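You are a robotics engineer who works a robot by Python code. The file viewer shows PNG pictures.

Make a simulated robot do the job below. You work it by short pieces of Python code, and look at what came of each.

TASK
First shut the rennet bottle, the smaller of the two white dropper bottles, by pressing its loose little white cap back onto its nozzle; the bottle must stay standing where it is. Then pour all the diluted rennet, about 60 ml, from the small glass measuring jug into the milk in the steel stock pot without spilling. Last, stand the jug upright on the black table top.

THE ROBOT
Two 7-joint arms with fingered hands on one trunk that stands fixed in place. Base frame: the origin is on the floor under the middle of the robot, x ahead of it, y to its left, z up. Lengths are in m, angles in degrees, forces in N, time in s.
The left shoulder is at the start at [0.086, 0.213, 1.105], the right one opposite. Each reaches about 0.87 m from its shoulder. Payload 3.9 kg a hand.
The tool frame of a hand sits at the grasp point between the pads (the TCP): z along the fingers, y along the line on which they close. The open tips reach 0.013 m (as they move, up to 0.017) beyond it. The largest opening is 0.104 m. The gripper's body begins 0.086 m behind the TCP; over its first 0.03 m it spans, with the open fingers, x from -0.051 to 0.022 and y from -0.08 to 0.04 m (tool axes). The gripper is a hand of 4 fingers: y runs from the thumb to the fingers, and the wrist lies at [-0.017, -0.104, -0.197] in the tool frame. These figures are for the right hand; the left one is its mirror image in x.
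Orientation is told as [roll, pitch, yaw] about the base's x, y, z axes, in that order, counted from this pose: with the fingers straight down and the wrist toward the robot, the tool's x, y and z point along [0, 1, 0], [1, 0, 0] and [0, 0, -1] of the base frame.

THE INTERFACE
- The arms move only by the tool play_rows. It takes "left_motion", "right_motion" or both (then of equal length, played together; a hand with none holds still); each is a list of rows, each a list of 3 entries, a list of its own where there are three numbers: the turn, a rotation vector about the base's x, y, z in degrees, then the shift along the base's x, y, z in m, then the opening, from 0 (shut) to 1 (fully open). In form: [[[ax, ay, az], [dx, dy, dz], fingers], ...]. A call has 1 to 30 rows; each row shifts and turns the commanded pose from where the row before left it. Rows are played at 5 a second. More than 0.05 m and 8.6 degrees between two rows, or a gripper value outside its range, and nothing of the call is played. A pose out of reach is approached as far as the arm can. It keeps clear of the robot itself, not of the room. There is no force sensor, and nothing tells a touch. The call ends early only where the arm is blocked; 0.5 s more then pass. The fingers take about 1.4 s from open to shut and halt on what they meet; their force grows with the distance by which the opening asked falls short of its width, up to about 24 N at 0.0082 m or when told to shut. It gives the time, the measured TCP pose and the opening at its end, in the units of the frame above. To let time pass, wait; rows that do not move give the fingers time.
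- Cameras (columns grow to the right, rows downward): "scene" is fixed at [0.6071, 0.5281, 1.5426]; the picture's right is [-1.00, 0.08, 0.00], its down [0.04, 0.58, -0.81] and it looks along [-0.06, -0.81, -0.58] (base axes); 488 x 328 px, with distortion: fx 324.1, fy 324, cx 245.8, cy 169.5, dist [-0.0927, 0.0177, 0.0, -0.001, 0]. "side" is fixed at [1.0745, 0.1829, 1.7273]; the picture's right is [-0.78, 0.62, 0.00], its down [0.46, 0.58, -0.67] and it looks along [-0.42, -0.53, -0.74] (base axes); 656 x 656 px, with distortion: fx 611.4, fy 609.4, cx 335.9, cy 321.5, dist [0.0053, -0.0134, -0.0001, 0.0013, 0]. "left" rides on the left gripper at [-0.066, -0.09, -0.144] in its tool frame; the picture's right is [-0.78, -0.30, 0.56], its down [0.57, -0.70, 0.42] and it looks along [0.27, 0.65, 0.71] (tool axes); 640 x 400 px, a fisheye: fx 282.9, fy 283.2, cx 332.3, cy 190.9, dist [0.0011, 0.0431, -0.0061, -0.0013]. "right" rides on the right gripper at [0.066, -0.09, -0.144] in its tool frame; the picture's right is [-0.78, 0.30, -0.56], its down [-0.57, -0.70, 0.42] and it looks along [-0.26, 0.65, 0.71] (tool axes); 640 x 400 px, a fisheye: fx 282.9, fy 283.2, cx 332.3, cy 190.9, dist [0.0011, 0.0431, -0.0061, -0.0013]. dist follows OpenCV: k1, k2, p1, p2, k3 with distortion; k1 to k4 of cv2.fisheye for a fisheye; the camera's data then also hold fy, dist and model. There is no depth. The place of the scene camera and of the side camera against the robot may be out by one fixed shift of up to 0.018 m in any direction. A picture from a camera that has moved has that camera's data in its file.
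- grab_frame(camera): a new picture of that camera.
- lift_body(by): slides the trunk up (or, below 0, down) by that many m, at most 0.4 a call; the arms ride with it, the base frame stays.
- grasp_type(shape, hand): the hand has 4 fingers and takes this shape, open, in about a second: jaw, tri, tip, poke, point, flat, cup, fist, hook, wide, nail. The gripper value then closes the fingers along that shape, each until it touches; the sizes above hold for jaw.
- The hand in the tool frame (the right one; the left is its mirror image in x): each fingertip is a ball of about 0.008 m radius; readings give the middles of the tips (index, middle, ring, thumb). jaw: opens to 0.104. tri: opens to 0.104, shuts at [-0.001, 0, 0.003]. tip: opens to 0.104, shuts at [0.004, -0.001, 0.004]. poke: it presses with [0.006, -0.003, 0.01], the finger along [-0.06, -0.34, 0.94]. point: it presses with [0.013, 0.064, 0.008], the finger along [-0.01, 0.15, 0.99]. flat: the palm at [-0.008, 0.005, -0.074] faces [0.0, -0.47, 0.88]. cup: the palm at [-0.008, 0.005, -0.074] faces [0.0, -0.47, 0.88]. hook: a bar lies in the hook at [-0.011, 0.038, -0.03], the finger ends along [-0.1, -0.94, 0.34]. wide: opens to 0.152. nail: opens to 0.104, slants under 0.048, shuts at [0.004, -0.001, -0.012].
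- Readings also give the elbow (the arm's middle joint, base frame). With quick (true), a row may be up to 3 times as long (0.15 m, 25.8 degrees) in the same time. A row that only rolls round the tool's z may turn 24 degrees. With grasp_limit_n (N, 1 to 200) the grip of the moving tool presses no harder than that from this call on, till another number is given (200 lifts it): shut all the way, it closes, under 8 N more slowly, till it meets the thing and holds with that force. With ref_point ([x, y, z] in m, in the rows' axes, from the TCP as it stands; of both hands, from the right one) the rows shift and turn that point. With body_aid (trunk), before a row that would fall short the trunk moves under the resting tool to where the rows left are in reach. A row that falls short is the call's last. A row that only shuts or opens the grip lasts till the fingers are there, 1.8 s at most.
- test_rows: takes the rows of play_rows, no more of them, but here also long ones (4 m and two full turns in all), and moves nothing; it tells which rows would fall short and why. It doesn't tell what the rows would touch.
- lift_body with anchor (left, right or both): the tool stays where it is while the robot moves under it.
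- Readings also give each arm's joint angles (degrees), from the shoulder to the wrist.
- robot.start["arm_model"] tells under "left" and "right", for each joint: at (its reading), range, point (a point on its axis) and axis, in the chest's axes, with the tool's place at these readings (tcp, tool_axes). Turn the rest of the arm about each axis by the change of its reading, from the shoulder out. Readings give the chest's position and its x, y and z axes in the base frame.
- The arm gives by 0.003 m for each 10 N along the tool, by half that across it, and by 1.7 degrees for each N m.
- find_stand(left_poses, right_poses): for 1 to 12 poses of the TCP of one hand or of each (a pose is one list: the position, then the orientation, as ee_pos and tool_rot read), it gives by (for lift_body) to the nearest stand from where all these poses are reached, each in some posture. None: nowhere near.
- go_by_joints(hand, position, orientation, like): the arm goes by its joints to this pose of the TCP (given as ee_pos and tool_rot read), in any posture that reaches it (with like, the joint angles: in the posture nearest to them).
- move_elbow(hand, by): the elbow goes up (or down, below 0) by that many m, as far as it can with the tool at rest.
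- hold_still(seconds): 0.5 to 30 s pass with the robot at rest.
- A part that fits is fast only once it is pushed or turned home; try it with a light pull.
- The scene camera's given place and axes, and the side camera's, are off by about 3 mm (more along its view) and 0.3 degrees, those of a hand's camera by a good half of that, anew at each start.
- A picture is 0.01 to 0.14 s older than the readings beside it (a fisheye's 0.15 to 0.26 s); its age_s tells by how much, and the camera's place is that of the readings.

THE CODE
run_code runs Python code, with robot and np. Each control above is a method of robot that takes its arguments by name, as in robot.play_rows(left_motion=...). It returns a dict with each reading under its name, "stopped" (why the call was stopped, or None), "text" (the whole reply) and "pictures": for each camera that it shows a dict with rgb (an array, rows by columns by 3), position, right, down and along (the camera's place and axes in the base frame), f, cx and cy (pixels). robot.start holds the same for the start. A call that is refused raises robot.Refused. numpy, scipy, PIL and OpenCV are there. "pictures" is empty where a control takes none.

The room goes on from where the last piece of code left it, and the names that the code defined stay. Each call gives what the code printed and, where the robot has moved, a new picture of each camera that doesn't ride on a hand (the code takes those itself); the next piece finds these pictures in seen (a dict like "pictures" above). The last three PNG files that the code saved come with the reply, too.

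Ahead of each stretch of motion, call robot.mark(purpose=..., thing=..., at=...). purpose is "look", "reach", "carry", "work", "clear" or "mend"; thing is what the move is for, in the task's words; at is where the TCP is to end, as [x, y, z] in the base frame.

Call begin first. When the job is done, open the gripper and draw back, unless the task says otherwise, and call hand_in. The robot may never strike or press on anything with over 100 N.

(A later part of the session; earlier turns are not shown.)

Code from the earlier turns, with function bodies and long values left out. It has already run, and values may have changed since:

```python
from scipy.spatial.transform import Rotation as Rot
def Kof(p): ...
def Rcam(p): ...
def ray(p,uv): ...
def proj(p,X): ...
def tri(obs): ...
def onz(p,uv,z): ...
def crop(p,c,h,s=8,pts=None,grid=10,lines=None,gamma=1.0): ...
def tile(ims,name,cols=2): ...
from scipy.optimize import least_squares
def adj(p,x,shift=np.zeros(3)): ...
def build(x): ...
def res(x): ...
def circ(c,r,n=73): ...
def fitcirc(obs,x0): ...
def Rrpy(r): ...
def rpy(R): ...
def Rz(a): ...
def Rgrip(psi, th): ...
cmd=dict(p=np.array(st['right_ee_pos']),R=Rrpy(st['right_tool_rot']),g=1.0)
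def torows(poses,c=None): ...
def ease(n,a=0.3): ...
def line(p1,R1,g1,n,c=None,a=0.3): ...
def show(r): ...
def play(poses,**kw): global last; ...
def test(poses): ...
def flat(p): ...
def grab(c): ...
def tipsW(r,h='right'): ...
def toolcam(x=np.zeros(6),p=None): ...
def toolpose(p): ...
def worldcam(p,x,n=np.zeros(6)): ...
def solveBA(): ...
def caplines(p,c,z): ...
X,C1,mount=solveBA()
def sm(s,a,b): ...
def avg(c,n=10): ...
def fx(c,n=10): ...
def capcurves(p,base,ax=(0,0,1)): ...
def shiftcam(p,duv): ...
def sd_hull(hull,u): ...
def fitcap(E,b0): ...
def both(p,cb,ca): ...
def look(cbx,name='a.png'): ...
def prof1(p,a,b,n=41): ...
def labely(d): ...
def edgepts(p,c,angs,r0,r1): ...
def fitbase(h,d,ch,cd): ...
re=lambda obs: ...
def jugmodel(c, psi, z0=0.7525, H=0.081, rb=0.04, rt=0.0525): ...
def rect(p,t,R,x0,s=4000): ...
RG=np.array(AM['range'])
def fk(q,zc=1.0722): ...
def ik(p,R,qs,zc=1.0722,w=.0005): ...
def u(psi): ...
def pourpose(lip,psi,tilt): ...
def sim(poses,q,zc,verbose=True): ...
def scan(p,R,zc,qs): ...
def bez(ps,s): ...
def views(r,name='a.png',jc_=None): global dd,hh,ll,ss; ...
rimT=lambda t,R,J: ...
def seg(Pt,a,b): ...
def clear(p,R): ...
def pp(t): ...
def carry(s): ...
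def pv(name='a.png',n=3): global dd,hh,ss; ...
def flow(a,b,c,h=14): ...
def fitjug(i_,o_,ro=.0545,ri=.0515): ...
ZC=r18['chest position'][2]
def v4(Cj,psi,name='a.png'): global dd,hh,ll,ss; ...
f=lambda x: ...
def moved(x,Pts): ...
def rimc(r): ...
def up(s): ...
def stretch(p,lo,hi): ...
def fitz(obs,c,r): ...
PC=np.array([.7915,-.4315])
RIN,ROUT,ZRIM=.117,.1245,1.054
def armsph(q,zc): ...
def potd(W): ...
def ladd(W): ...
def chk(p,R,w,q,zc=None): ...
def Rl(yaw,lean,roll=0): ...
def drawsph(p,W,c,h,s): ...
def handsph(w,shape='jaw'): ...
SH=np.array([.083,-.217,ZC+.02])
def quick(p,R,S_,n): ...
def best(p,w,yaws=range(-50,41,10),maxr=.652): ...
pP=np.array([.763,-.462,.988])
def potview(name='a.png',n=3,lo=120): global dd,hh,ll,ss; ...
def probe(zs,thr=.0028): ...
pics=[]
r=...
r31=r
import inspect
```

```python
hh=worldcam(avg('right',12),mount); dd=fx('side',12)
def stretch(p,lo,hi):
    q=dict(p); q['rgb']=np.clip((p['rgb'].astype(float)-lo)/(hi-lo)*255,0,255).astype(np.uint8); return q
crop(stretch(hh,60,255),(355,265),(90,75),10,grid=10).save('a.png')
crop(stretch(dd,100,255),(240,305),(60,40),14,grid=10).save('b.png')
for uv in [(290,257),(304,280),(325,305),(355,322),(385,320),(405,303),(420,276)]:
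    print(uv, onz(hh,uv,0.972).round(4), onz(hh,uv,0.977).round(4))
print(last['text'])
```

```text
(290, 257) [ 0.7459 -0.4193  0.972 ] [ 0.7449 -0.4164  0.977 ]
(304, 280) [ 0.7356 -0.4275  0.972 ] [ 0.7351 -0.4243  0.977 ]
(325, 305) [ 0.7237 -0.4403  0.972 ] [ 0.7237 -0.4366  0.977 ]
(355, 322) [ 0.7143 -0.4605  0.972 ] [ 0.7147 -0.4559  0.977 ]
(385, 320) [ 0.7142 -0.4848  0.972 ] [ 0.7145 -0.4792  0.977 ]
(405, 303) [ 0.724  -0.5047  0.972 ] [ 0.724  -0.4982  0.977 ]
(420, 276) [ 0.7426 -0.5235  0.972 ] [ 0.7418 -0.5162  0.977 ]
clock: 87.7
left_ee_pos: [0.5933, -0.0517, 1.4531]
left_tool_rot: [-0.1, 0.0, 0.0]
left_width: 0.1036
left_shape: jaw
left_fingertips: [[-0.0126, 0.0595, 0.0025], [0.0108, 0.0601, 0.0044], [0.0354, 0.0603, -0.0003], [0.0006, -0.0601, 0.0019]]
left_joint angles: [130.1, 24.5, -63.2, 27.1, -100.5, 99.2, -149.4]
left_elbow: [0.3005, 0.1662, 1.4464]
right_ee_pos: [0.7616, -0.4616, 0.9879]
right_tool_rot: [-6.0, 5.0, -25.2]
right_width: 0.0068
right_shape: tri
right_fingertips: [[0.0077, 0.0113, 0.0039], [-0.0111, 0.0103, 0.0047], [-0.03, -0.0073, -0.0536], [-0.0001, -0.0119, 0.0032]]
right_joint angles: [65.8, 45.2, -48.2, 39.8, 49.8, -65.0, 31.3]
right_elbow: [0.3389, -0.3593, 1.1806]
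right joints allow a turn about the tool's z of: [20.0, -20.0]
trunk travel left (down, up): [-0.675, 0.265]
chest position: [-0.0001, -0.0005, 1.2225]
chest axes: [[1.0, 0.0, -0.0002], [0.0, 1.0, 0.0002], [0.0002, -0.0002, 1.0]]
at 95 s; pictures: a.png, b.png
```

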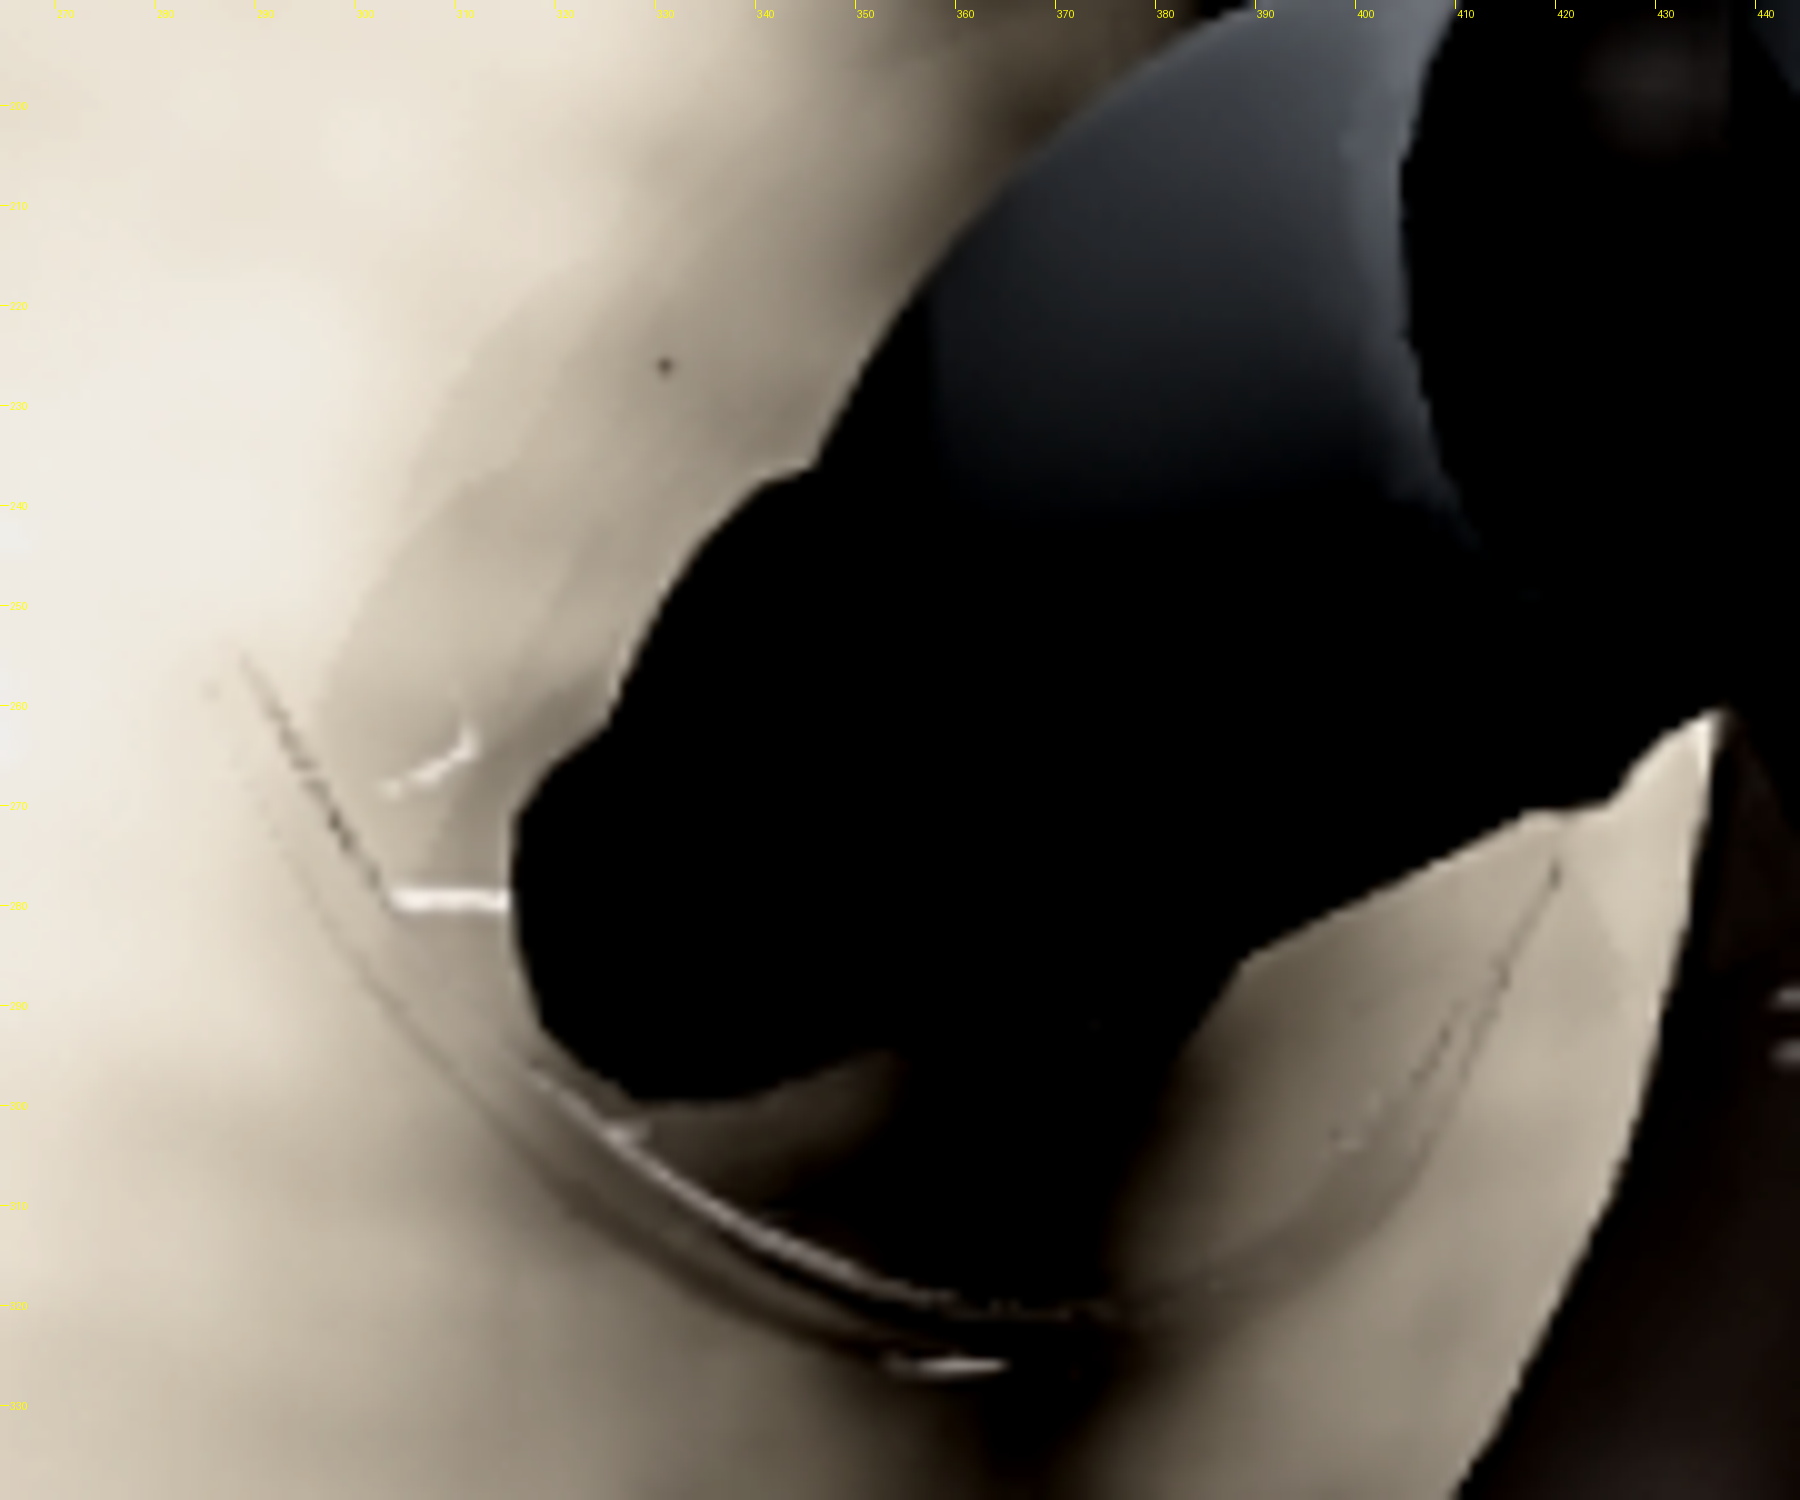

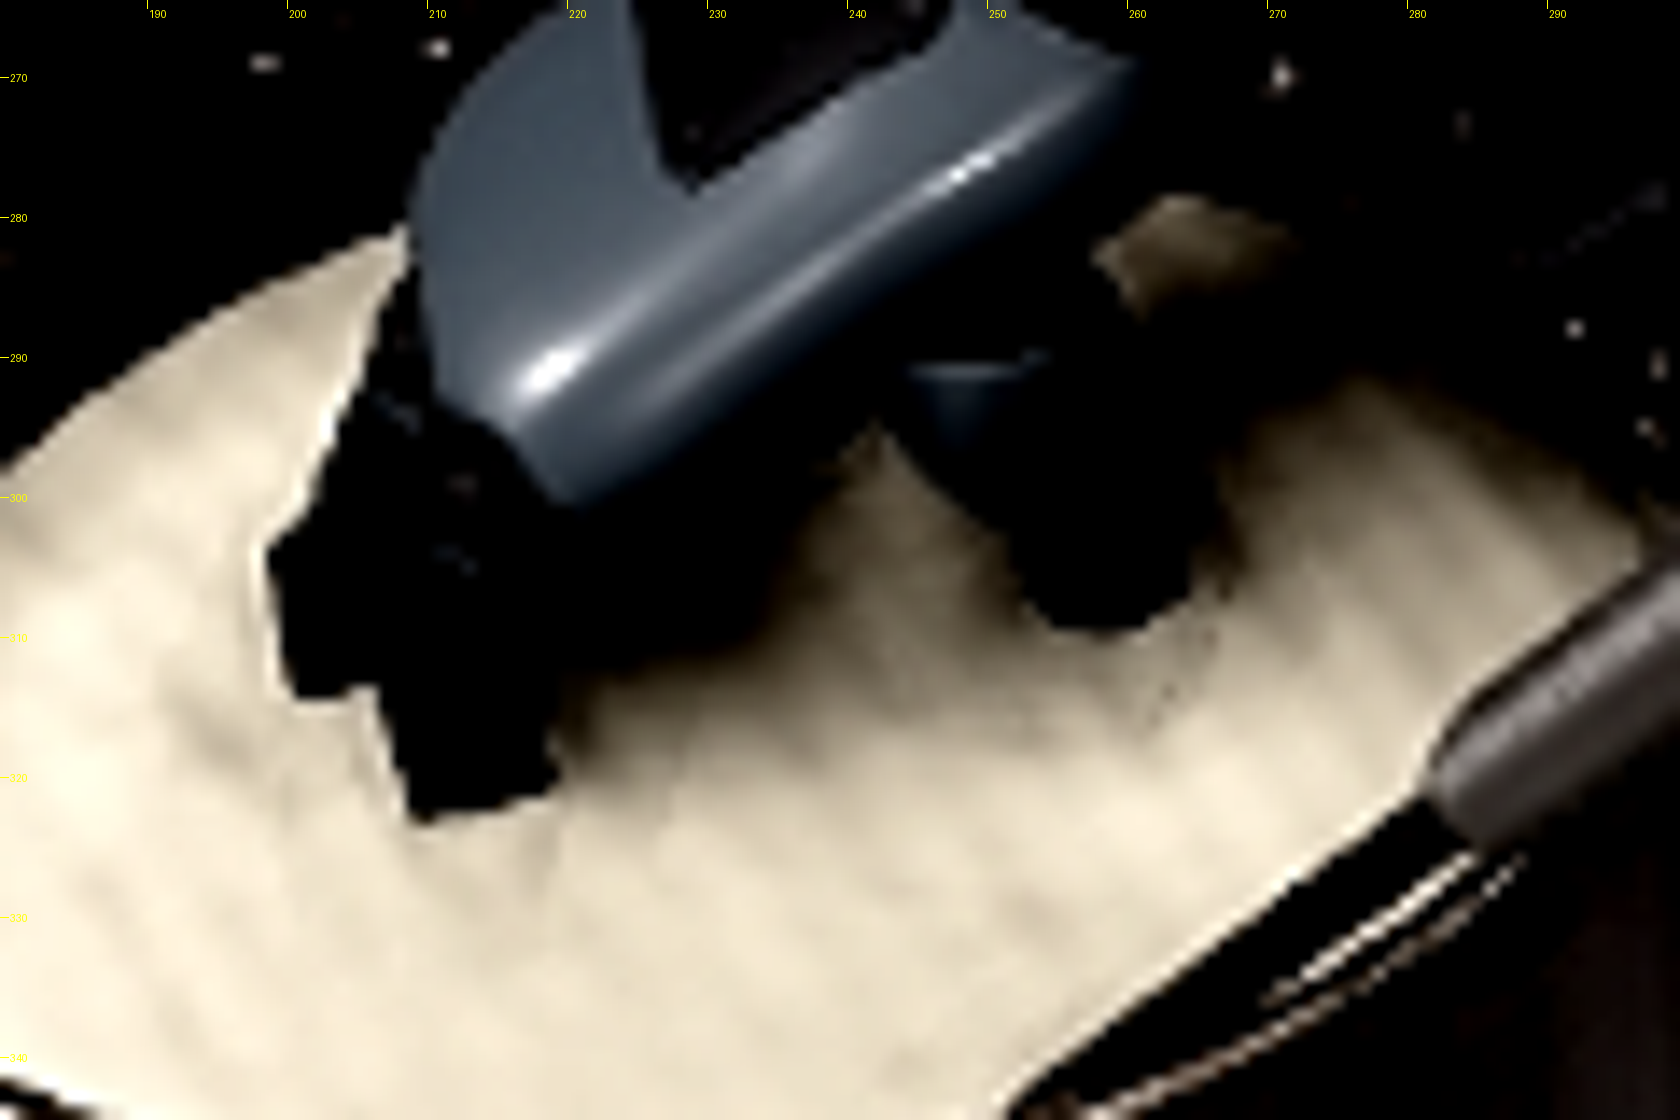

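```python
top=[(288,255),(291,261),(297,272),(303,280),(317,297),(326,304),(338,312),(349,317),(358,319),(370,321),(385,318),(415,287),(420,276)]
def rimpts(x,r=0.0525,n=360):
    Rr=Rot.from_rotvec([x[3],x[4],0]).as_matrix(); a=np.linspace(0,2*np.pi,n)
    return x[:3]+ (np.c_[np.cos(a),np.sin(a),0*a]*r)@Rr.T
def f(x):
    P=rimpts(x,n=1440); uv=proj(hh,P); res=[]; zz=[]
    for q in top:
        d=np.linalg.norm(uv-q,axis=1); i=d.argmin(); 
        t=uv[(i+1)%len(uv)]-uv[i-1]; t/=np.linalg.norm(t); e=np.array(q)-uv[i]
        res.append(e[0]*t[1]-e[1]*t[0]); zz.append(P[i,2])
    res+= [(zz[0]-0.972)*600,(zz[-1]-0.972)*600]
    return np.array(res)
s=least_squares(f,[0.76,-0.47,0.965,0,0.2],diff_step=1e-3,x_scale=[.01,.01,.01,.1,.1])
print(s.x.round(4),s.fun.round(1)); n_=Rot.from_rotvec([s.x[3],s.x[4],0]).as_matrix()[:,2]; print(n_,np.degrees(np.arccos(n_[2])))
P=rimpts(s.x); print(P[:,2].min(),P[:,2].max())
base=s.x[:3]-0.083*n_; print('base',base, 'lowest',base[2]-0.037*np.sqrt(1-n_[2]**2))
crop(hh,(355,240),(110,100),7,grid=10,lines=[proj(hh,P)]).save('a.png')
print(r31['text'])
```

```text
[ 0.7664 -0.4686  0.9689 -0.0604  0.197 ] [-0.6 -0.3 -0.2  0.4 -0.2  0.2 -0.  -0.1  0.4 -0.3  0.5  0.5 -2.  -1.4  2.8]
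[0.1956 0.06   0.9788] 11.807446333147823
0.9581810978457229 0.9796661417541526
base [ 0.7502 -0.4736  0.8877] lowest 0.880108971689348
clock: 94.6
left_ee_pos: [0.5904, -0.0507, 1.4542]
left_tool_rot: [-0.1, -0.1, 0.0]
left_width: 0.1036
left_shape: jaw
left_fingertips: [[-0.0126, 0.0595, 0.0025], [0.0108, 0.0601, 0.0044], [0.0354, 0.0603, -0.0003], [0.0006, -0.0601, 0.0019]]
left_joint angles: [130.0, 24.5, -63.2, 27.3, -100.5, 99.2, -149.3]
left_elbow: [0.3005, 0.1662, 1.4464]
right_ee_pos: [0.7627, -0.4619, 0.9452]
right_tool_rot: [-6.3, 4.3, -25.2]
right_width: 0.0525
right_shape: tri
right_fingertips: [[0.0105, 0.033, 0.0045], [-0.0113, 0.0312, 0.0025], [-0.03, -0.0073, -0.0536], [0.0018, -0.0247, 0.0045]]
right_joint angles: [64.3, 41.3, -49.3, 33.8, 48.7, -58.8, 31.1]
right_elbow: [0.3441, -0.3404, 1.1648]
right joints allow a turn about the tool's z of: [20.0, -10.0]
trunk travel left (down, up): [-0.675, 0.265]
chest position: [-0.0015, 0.0004, 1.2219]
chest axes: [[1.0, -0.0001, 0.0012], [0.0001, 1.0, -0.0005], [-0.0012, 0.0005, 1.0]]
at 95 s; pictures: a.png
```

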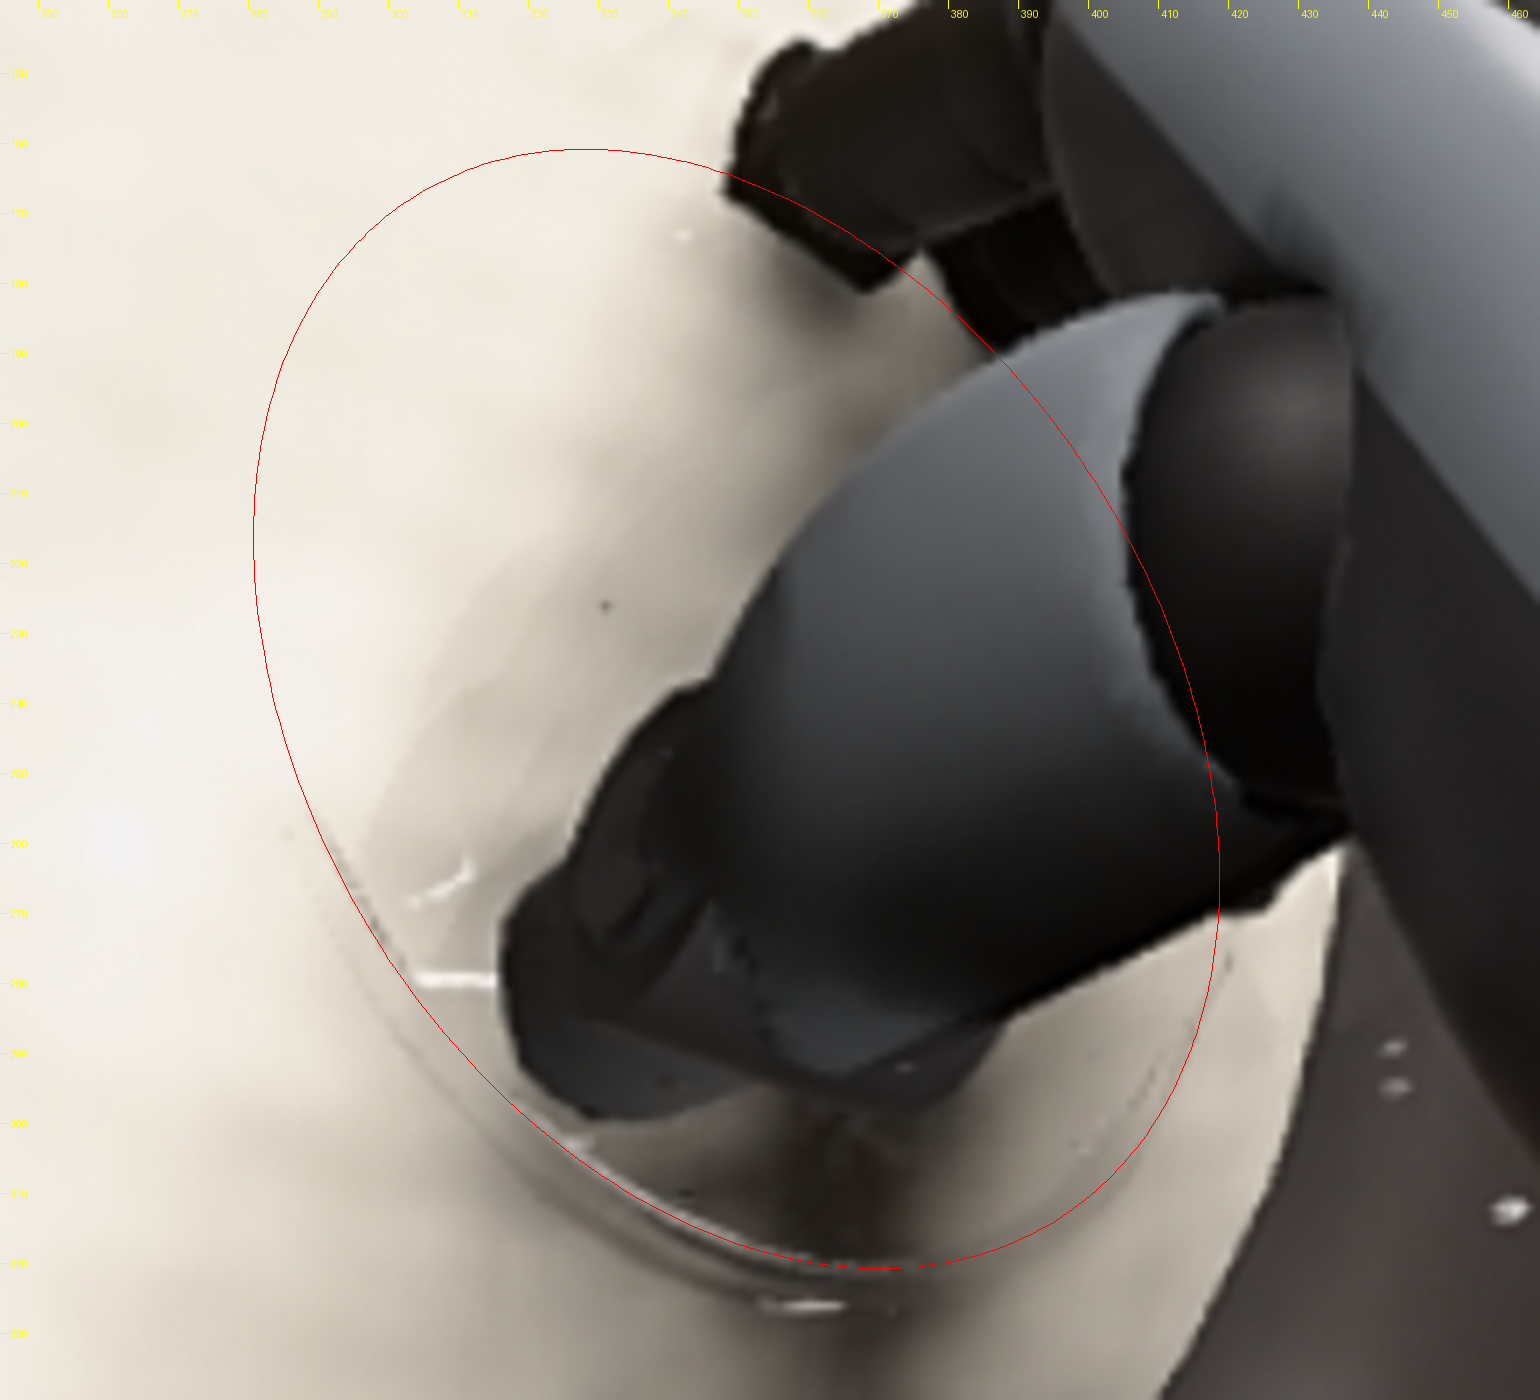

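```python
for j in robot.start['arm_model']['right']['joints'] if isinstance(robot.start['arm_model']['right'],dict) and 'joints' in robot.start['arm_model']['right'] else []: print(j)
Cj=np.array([0.752,-0.473])
S_,n=handsph(0.03)
for z in (0.93,0.94):
  for az in (-30,-20,-10,0,10,20):
    p=np.r_[Cj+0.049*u(az)[:2],z]; out=[]
    for y in (az-15,az-8,az,az+8):
        b=(-1,)
        for l in range(-9,19,2):
            for r in range(-16,17,4):
                c,d_=quick(p,Rl(y,l,r),S_,n)
                if d_<.652: b=max(b,(round(min(c,.02)-.0003*abs(r),4),round(c,3),y,l,r))
        out.append(b[1:])
    print(z,az,p.round(3),out)
```

```text
0.93 -30 [ 0.794 -0.498  0.93 ] [(np.float64(-0.01), -45, 15, -4), (np.float64(-0.008), -38, 15, -8), (np.float64(-0.005), -30, 13, -12), (np.float64(-0.004), -22, 9, -16)]
0.93 -20 [ 0.798 -0.49   0.93 ] [(np.float64(-0.002), -35, 13, -8), (np.float64(-0.002), -28, 11, -8), (np.float64(-0.002), -20, 9, -8), (np.float64(-0.003), -12, 7, -8)]
0.93 -10 [ 0.8   -0.482  0.93 ] [(np.float64(0.001), -25, 9, -4), (np.float64(0.002), -18, 7, -4), (np.float64(-0.007), -10, 9, -4), (np.float64(-0.017), -2, 13, 0)]
0.93 0 [ 0.801 -0.473  0.93 ] [(np.float64(-0.001), -15, 7, 0), (np.float64(-0.005), -8, 7, -4), (np.float64(-0.012), 0, 11, -16), (np.float64(-0.011), 8, 9, -16)]
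0.93 10 [ 0.8   -0.464  0.93 ] [(np.float64(-0.008), -5, 9, 0), (np.float64(-0.009), 2, 9, -16), (np.float64(-0.008), 10, 9, -16), (np.float64(-0.005), 18, 7, -16)]
0.93 20 [ 0.798 -0.456  0.93 ] [(np.float64(-0.005), 5, 7, -16), (np.float64(-0.008), 12, 9, -8), (np.float64(-0.004), 20, 5, -16), (np.float64(-0.016), 28, 11, -16)]
0.94 -30 [ 0.794 -0.498  0.94 ] [(np.float64(-0.009), -45, 17, -4), (np.float64(-0.007), -38, 17, -8), (np.float64(-0.005), -30, 13, -12), (np.float64(-0.005), -22, 11, -12)]
0.94 -20 [ 0.798 -0.49   0.94 ] [(np.float64(-0.003), -35, 13, -8), (np.float64(-0.001), -28, 9, -12), (np.float64(-0.0), -20, 7, -12), (np.float64(-0.001), -12, 7, -8)]
0.94 -10 [ 0.8   -0.482  0.94 ] [(np.float64(0.003), -25, 7, -8), (np.float64(0.003), -18, 9, -4), (np.float64(0.004), -10, 7, -4), (np.float64(-0.003), -2, 7, -8)]
0.94 0 [ 0.801 -0.473  0.94 ] [(np.float64(0.004), -15, 7, 0), (np.float64(0.004), -8, 7, -4), (np.float64(-0.003), 0, 9, -4), (np.float64(-0.01), 8, 11, -8)]
0.94 10 [ 0.8   -0.464  0.94 ] [(np.float64(0.001), -5, 7, -4), (np.float64(-0.003), 2, 9, -4), (np.float64(-0.007), 10, 9, -8), (np.float64(-0.004), 18, 9, -16)]
0.94 20 [ 0.798 -0.456  0.94 ] [(np.float64(0.001), 5, 7, -4), (np.float64(-0.003), 12, 9, -8), (np.float64(0.0), 20, 7, -16), (np.float64(-0.006), 28, 9, -16)]
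at 95 s; pictures: none, as the robot has not moved
```

```python
print(RG, SH, ZC)
S_,n=handsph(0.028)
for cy in (-0.47,-0.46,-0.45,-0.44):
  for cx in (0.735,0.745,0.755):
    C=np.array([cx,cy]); b=(-1,)
    for az in (-35,-25,-15,-5):
        p=np.r_[C+0.049*u(az)[:2],0.935]
        for l in range(-7,13,2):
            for r in range(-12,13,4):
                c,d_=quick(p,Rl(az,l,r),S_,n)
                if d_<.652: b=max(b,(round(min(c,.02)-.0003*abs(r),4),round(c,3),az,l,r,tuple(p.round(3))))
    p=np.array(b[-1]);R=Rl(*b[2:5]); W=np.c_[p+S_[:,:3]@R.T,S_[:,3]]
    i=potd(W).argmin()
    print(C,'rimgap',round(0.117-np.linalg.norm(C-PC)-0.054,3),b[1:5],p,'lim',S_[i].round(3),'lad',ladd(W).min().round(3))
```

```text
[[ -66.  170.]
 [ -23.  147.]
 [-147.  147.]
 [   2.  144.]
 [-164.  164.]
 [-115.  115.]
 [-172.  172.]] [ 0.083  -0.217   1.2412] 1.2212
[ 0.735 -0.47 ] rimgap -0.005 (np.float64(0.006), -15, 1, -8) [ 0.782 -0.483  0.935] lim [ 0.07  -0.099 -0.151  0.018] lad 0.046
[ 0.745 -0.47 ] rimgap 0.003 (np.float64(0.003), -15, 5, -4) [ 0.792 -0.483  0.935] lim [-0.03  -0.086 -0.136  0.012] lad 0.051
[ 0.755 -0.47 ] rimgap 0.01 (np.float64(0.0), -15, 9, -4) [ 0.802 -0.483  0.935] lim [-0.03  -0.086 -0.136  0.012] lad 0.048
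[ 0.735 -0.46 ] rimgap -0.0 (np.float64(0.009), -15, 1, -4) [ 0.782 -0.473  0.935] lim [-0.04  -0.063 -0.121  0.012] lad 0.04
[ 0.745 -0.46 ] rimgap 0.008 (np.float64(0.009), -15, 3, -4) [ 0.792 -0.473  0.935] lim [ 0.07  -0.099 -0.151  0.018] lad 0.043
[ 0.755 -0.46 ] rimgap 0.017 (np.float64(0.002), -15, 7, 0) [ 0.802 -0.473  0.935] lim [-0.03  -0.086 -0.136  0.012] lad 0.044
[ 0.735 -0.45 ] rimgap 0.004 (np.float64(0.013), -25, -1, -4) [ 0.779 -0.471  0.935] lim [-0.036  0.048 -0.042  0.012] lad 0.028
[ 0.745 -0.45 ] rimgap 0.013 (np.float64(0.009), -25, 1, 0) [ 0.789 -0.471  0.935] lim [-0.036  0.048 -0.042  0.012] lad 0.034
[ 0.755 -0.45 ] rimgap 0.022 (np.float64(0.008), -25, 5, 0) [ 0.799 -0.471  0.935] lim [-0.036  0.048 -0.042  0.012] lad 0.028
[ 0.735 -0.44 ] rimgap 0.006 (np.float64(0.016), -25, -3, 0) [ 0.779 -0.461  0.935] lim [-0.036 -0.055 -0.12   0.019] lad 0.032
[ 0.745 -0.44 ] rimgap 0.016 (np.float64(0.015), -15, 1, 0) [ 0.792 -0.453  0.935] lim [ 0.07  -0.099 -0.151  0.018] lad 0.028
[ 0.755 -0.44 ] rimgap 0.026 (np.float64(0.016), -25, 3, 0) [ 0.799 -0.461  0.935] lim [ 0.07  -0.099 -0.151  0.018] lad 0.02
at 95 s; pictures: none, as the robot has not moved
```

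```python
S_,n=handsph(0.03)
p=np.array(r31['right_ee_pos']);R=Rrpy(*r31['right_tool_rot']) if len(inspect.signature(Rrpy).parameters)==3 else Rrpy(r31['right_tool_rot'])
W=np.c_[p+S_[:,:3]@R.T,S_[:,3]]
def sphl(pic,W):
    L=[]
    for w in W:
        d=w[:3]-pic['position']; d/=np.linalg.norm(d); a=np.cross(d,[0,0,1]); a/=np.linalg.norm(a); b=np.cross(d,a)
        t=np.linspace(0,2*np.pi,25); L.append(proj(pic,w[:3]+w[3]*(np.outer(np.cos(t),a)+np.outer(np.sin(t),b))))
    return L
t=np.linspace(0,2*np.pi,90); rimc=np.c_[PC[0]+RIN*np.cos(t),PC[1]+RIN*np.sin(t),0*t+ZRIM]
sc=fx('scene',8)
tile([crop(dd,(250,270),(80,64),6,grid=20,lines=sphl(dd,W[-29:])+[proj(dd,rimc)]),crop(sc,proj(sc,[.73,-.44,1.08]),(48,38),10,grid=20,lines=sphl(sc,W[-5:])+[proj(sc,rimc)])],'a.png',2)
SH0=SH.copy()
for dz in (0,-.05,-.09):
  SH=SH0+[0,0,dz]
  for rad in (.040,.047):
    b=(-1,)
    for az in (-25,-20,-15,-10,-5):
        p=np.r_[np.array([.751,-.473])+rad*u(az)[:2],0.928]
        for l in range(-3,13,1):
            for r in range(-12,5,2):
                c,d_=quick(p,Rl(az-3,l,r),S_,n)
                if d_<.652: b=max(b,(round(min(c,.02)-.0002*abs(r),4),round(c,3),az-3,l,r,tuple(p.round(3))))
    p=np.array(b[-1]);R=Rl(*b[2:5]); W=np.c_[p+S_[:,:3]@R.T,S_[:,3]]
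    i=potd(W).argmin()
    print(dz,rad,b[1:5],p,'lim',S_[i].round(3),chk(p,R,.03,np.array(r31['right_joint angles']),ZC+dz))
SH=SH0
```

```text
0 0.04 (np.float64(0.002), -18, 4, -6) [ 0.79  -0.483  0.928] lim [ 0.07  -0.099 -0.151  0.018] {'err': np.float64(0.0001), 'q': array([ 66,  38, -55,  22,  56, -42,  21]), 'fing': np.float64(0.004), 'hand': np.float64(0.002), 'arm': np.float64(-0.002), 'lad': np.float64(0.039)}
0 0.047 (np.float64(0.0), -18, 6, -6) [ 0.796 -0.485  0.928] lim [-0.036  0.05  -0.042  0.012] {'err': np.float64(0.0001), 'q': array([ 67,  38, -60,  21,  60, -39,  22]), 'fing': np.float64(0.001), 'hand': np.float64(0.002), 'arm': np.float64(-0.007), 'lad': np.float64(0.038)}
-0.05 0.04 (np.float64(0.007), -13, 1, -6) [ 0.79  -0.48   0.928] lim [ 0.07  -0.099 -0.151  0.018] {'err': np.float64(0.0002), 'q': array([ 73,  40, -61,  21,  70, -48,  10]), 'fing': np.float64(0.007), 'hand': np.float64(0.007), 'arm': np.float64(0.013), 'lad': np.float64(0.042)}
-0.05 0.047 (np.float64(0.004), -13, 3, -6) [ 0.797 -0.481  0.928] lim [-0.036  0.05  -0.042  0.012] {'err': np.float64(0.0004), 'q': array([ 74,  41, -68,  21,  74, -44,  11]), 'fing': np.float64(0.004), 'hand': np.float64(0.006), 'arm': np.float64(0.008), 'lad': np.float64(0.044)}
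-0.09 0.04 (np.float64(0.007), -13, 1, -6) [ 0.79  -0.48   0.928] lim [ 0.07  -0.099 -0.151  0.018] {'err': np.float64(0.0), 'q': array([ 72,  43, -48,  27,  58, -54,  10]), 'fing': np.float64(0.007), 'hand': np.float64(0.007), 'arm': np.float64(0.012), 'lad': np.float64(0.042)}
-0.09 0.047 (np.float64(0.005), -8, 3, -4) [ 0.798 -0.477  0.928] lim [-0.03  -0.086 -0.136  0.012] {'err': np.float64(0.0003), 'q': array([ 76,  42, -58,  21,  74, -49,   1]), 'fing': np.float64(0.007), 'hand': np.float64(0.005), 'arm': np.float64(0.017), 'lad': np.float64(0.041)}
at 95 s; pictures: a.png
```

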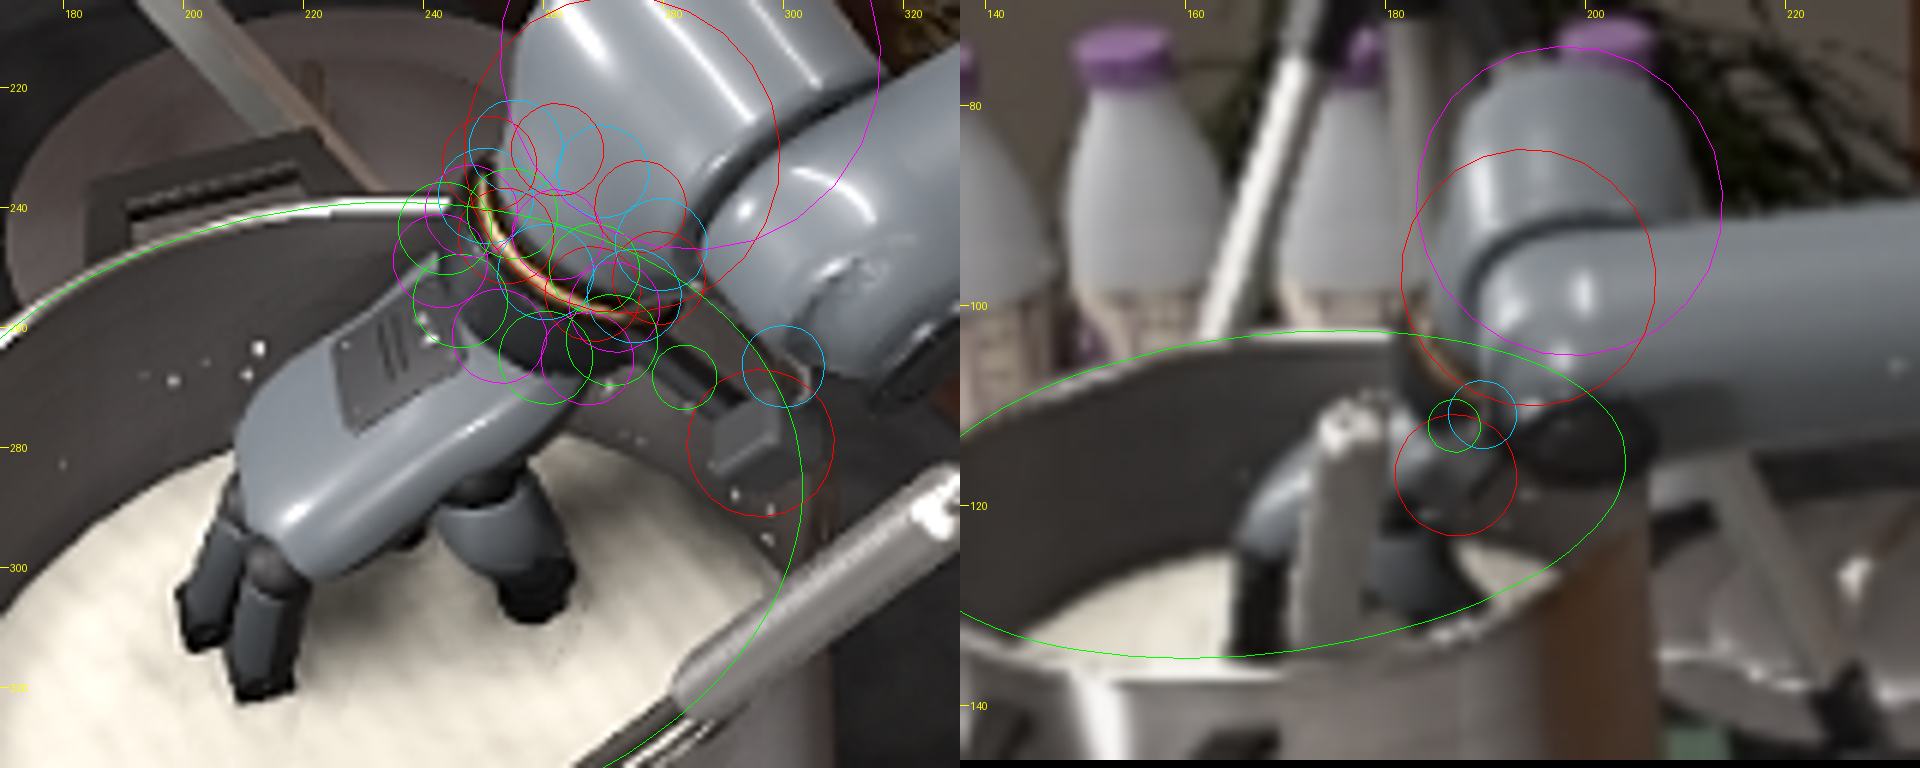

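```python
Rq=Rl(-13,2,-6); Pq=np.array([0.793,-0.480,0.928])
robot.mark(purpose='mend',thing='glass measuring jug',at=[0.793,-0.480,0.995])
p0=cmd['p'].copy(); R0_=cmd['R']
ps=[(p0+[0,0,.002],R0_,0.45),(p0+[0,0,.004],R0_,0.3),(p0+[0,0,.008],R0_,0.2),(p0+[0,0,.018],R0_,0.2),(p0+[0,0,.032],R0_,0.2),(p0+[0.002,-0.001,.046],R0_,0.2)]
c=dict(p=ps[-1][0],R=R0_,g=0.2)
ps+=line([0.793,-0.480,0.995],Rq,0.3,5,c=c,a=.2)
t=test(ps); print(t['text'])
q=np.array(r31['right_joint angles'])
for p,R,g in ps[::2]+ps[-1:]: print(p.round(3),chk(p,R,.008+.052*g,q))
```

```text
every row is in reach
right fingertips at the last pose, as now bent (base frame): [[0.827, -0.478, 0.991], [0.82, -0.498, 0.995], [0.778, -0.502, 1.051], [0.768, -0.474, 0.99]]
every row is in reach
right fingertips at the last pose, as now bent (base frame): [[0.827, -0.478, 0.991], [0.82, -0.498, 0.995], [0.778, -0.502, 1.051], [0.768, -0.474, 0.99]]
[ 0.763 -0.462  0.94 ] {'err': np.float64(0.0), 'q': array([ 65,  41, -49,  32,  50, -59,  30]), 'fing': np.float64(0.023), 'hand': np.float64(0.015), 'arm': np.float64(0.025), 'lad': np.float64(0.028)}
[ 0.763 -0.462  0.946] {'err': np.float64(0.0), 'q': array([ 65,  41, -49,  33,  49, -60,  30]), 'fing': np.float64(0.026), 'hand': np.float64(0.018), 'arm': np.float64(0.031), 'lad': np.float64(0.029)}
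[ 0.763 -0.462  0.97 ] {'err': np.float64(0.0), 'q': array([ 65,  43, -48,  37,  49, -63,  30]), 'fing': np.float64(0.026), 'hand': np.float64(0.032), 'arm': np.float64(0.055), 'lad': np.float64(0.038)}
[ 0.769 -0.466  0.986] {'err': np.float64(0.0), 'q': array([ 67,  43, -48,  35,  51, -62,  27]), 'fing': np.float64(0.023), 'hand': np.float64(0.034), 'arm': np.float64(0.07), 'lad': np.float64(0.048)}
[ 0.782 -0.473  0.991] {'err': np.float64(0.0), 'q': array([ 68,  43, -48,  31,  53, -56,  19]), 'fing': np.float64(0.016), 'hand': np.float64(0.033), 'arm': np.float64(0.072), 'lad': np.float64(0.059)}
[ 0.793 -0.48   0.995] {'err': np.float64(0.0), 'q': array([ 71,  41, -50,  25,  59, -50,  11]), 'fing': np.float64(0.008), 'hand': np.float64(0.032), 'arm': np.float64(0.077), 'lad': np.float64(0.068)}
[ 0.793 -0.48   0.995] {'err': np.float64(0.0), 'q': array([ 71,  41, -50,  25,  59, -50,  11]), 'fing': np.float64(0.008), 'hand': np.float64(0.032), 'arm': np.float64(0.077), 'lad': np.float64(0.068)}
at 95 s; pictures: scene, side
```

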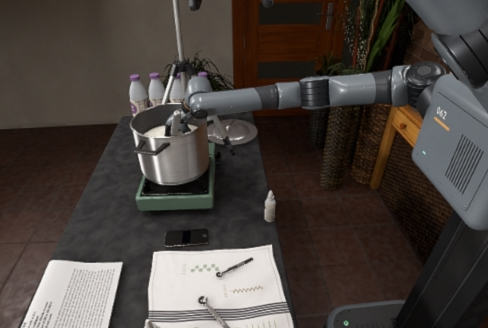

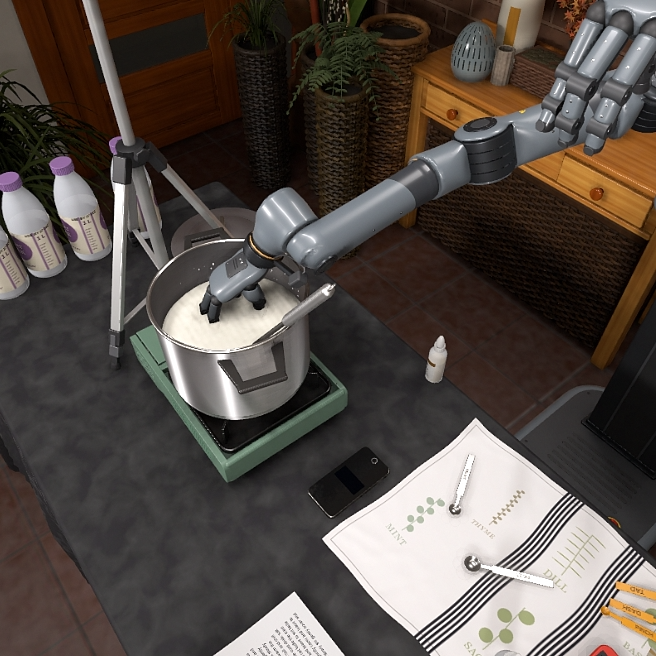

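```python
r32=play(ps[:3]); h1=worldcam(avg('right',3),mount)
r33=play(ps[3:]); potview()
crop(h1,(340,230),(140,110),5,grid=20).save('c.png')
```

```text
t 95.7 stopped None pos [0.7612, -0.4617, 0.9473] rot [-6.0, 4.8, -25.1] w 0.0149 cmd [ 0.763 -0.462  0.946] [ -6.   5. -25.]
 tips [[0.0076, 0.0128, 0.0031], [-0.0112, 0.014, 0.0018], [-0.0304, -0.0074, -0.0567], [0.0013, -0.0126, 0.0006]] 
 q [63.9, 42.1, -48.7, 35.5, 48.8, -60.2, 31.2] elbow [0.3439, -0.3453, 1.167] chest [-0.0, 0.0011, 1.2224]
t 98.0 stopped None pos [0.7928, -0.4809, 0.9959] rot [-6.3, -2.1, -13.1] w 0.0305 cmd [ 0.793 -0.48   0.995] [ -6.  -2. -13.]
 tips [[0.009, 0.0237, 0.0045], [-0.0107, 0.0228, 0.0044], [-0.0297, -0.0065, -0.0541], [0.0009, -0.0243, 0.0029]] 
 q [69.3, 43.3, -50.1, 29.6, 57.5, -51.4, 13.3] elbow [0.3511, -0.3451, 1.1887] chest [0.0007, 0.0004, 1.221]
at 98 s; pictures: scene, side, a.png, b.png, c.png
```

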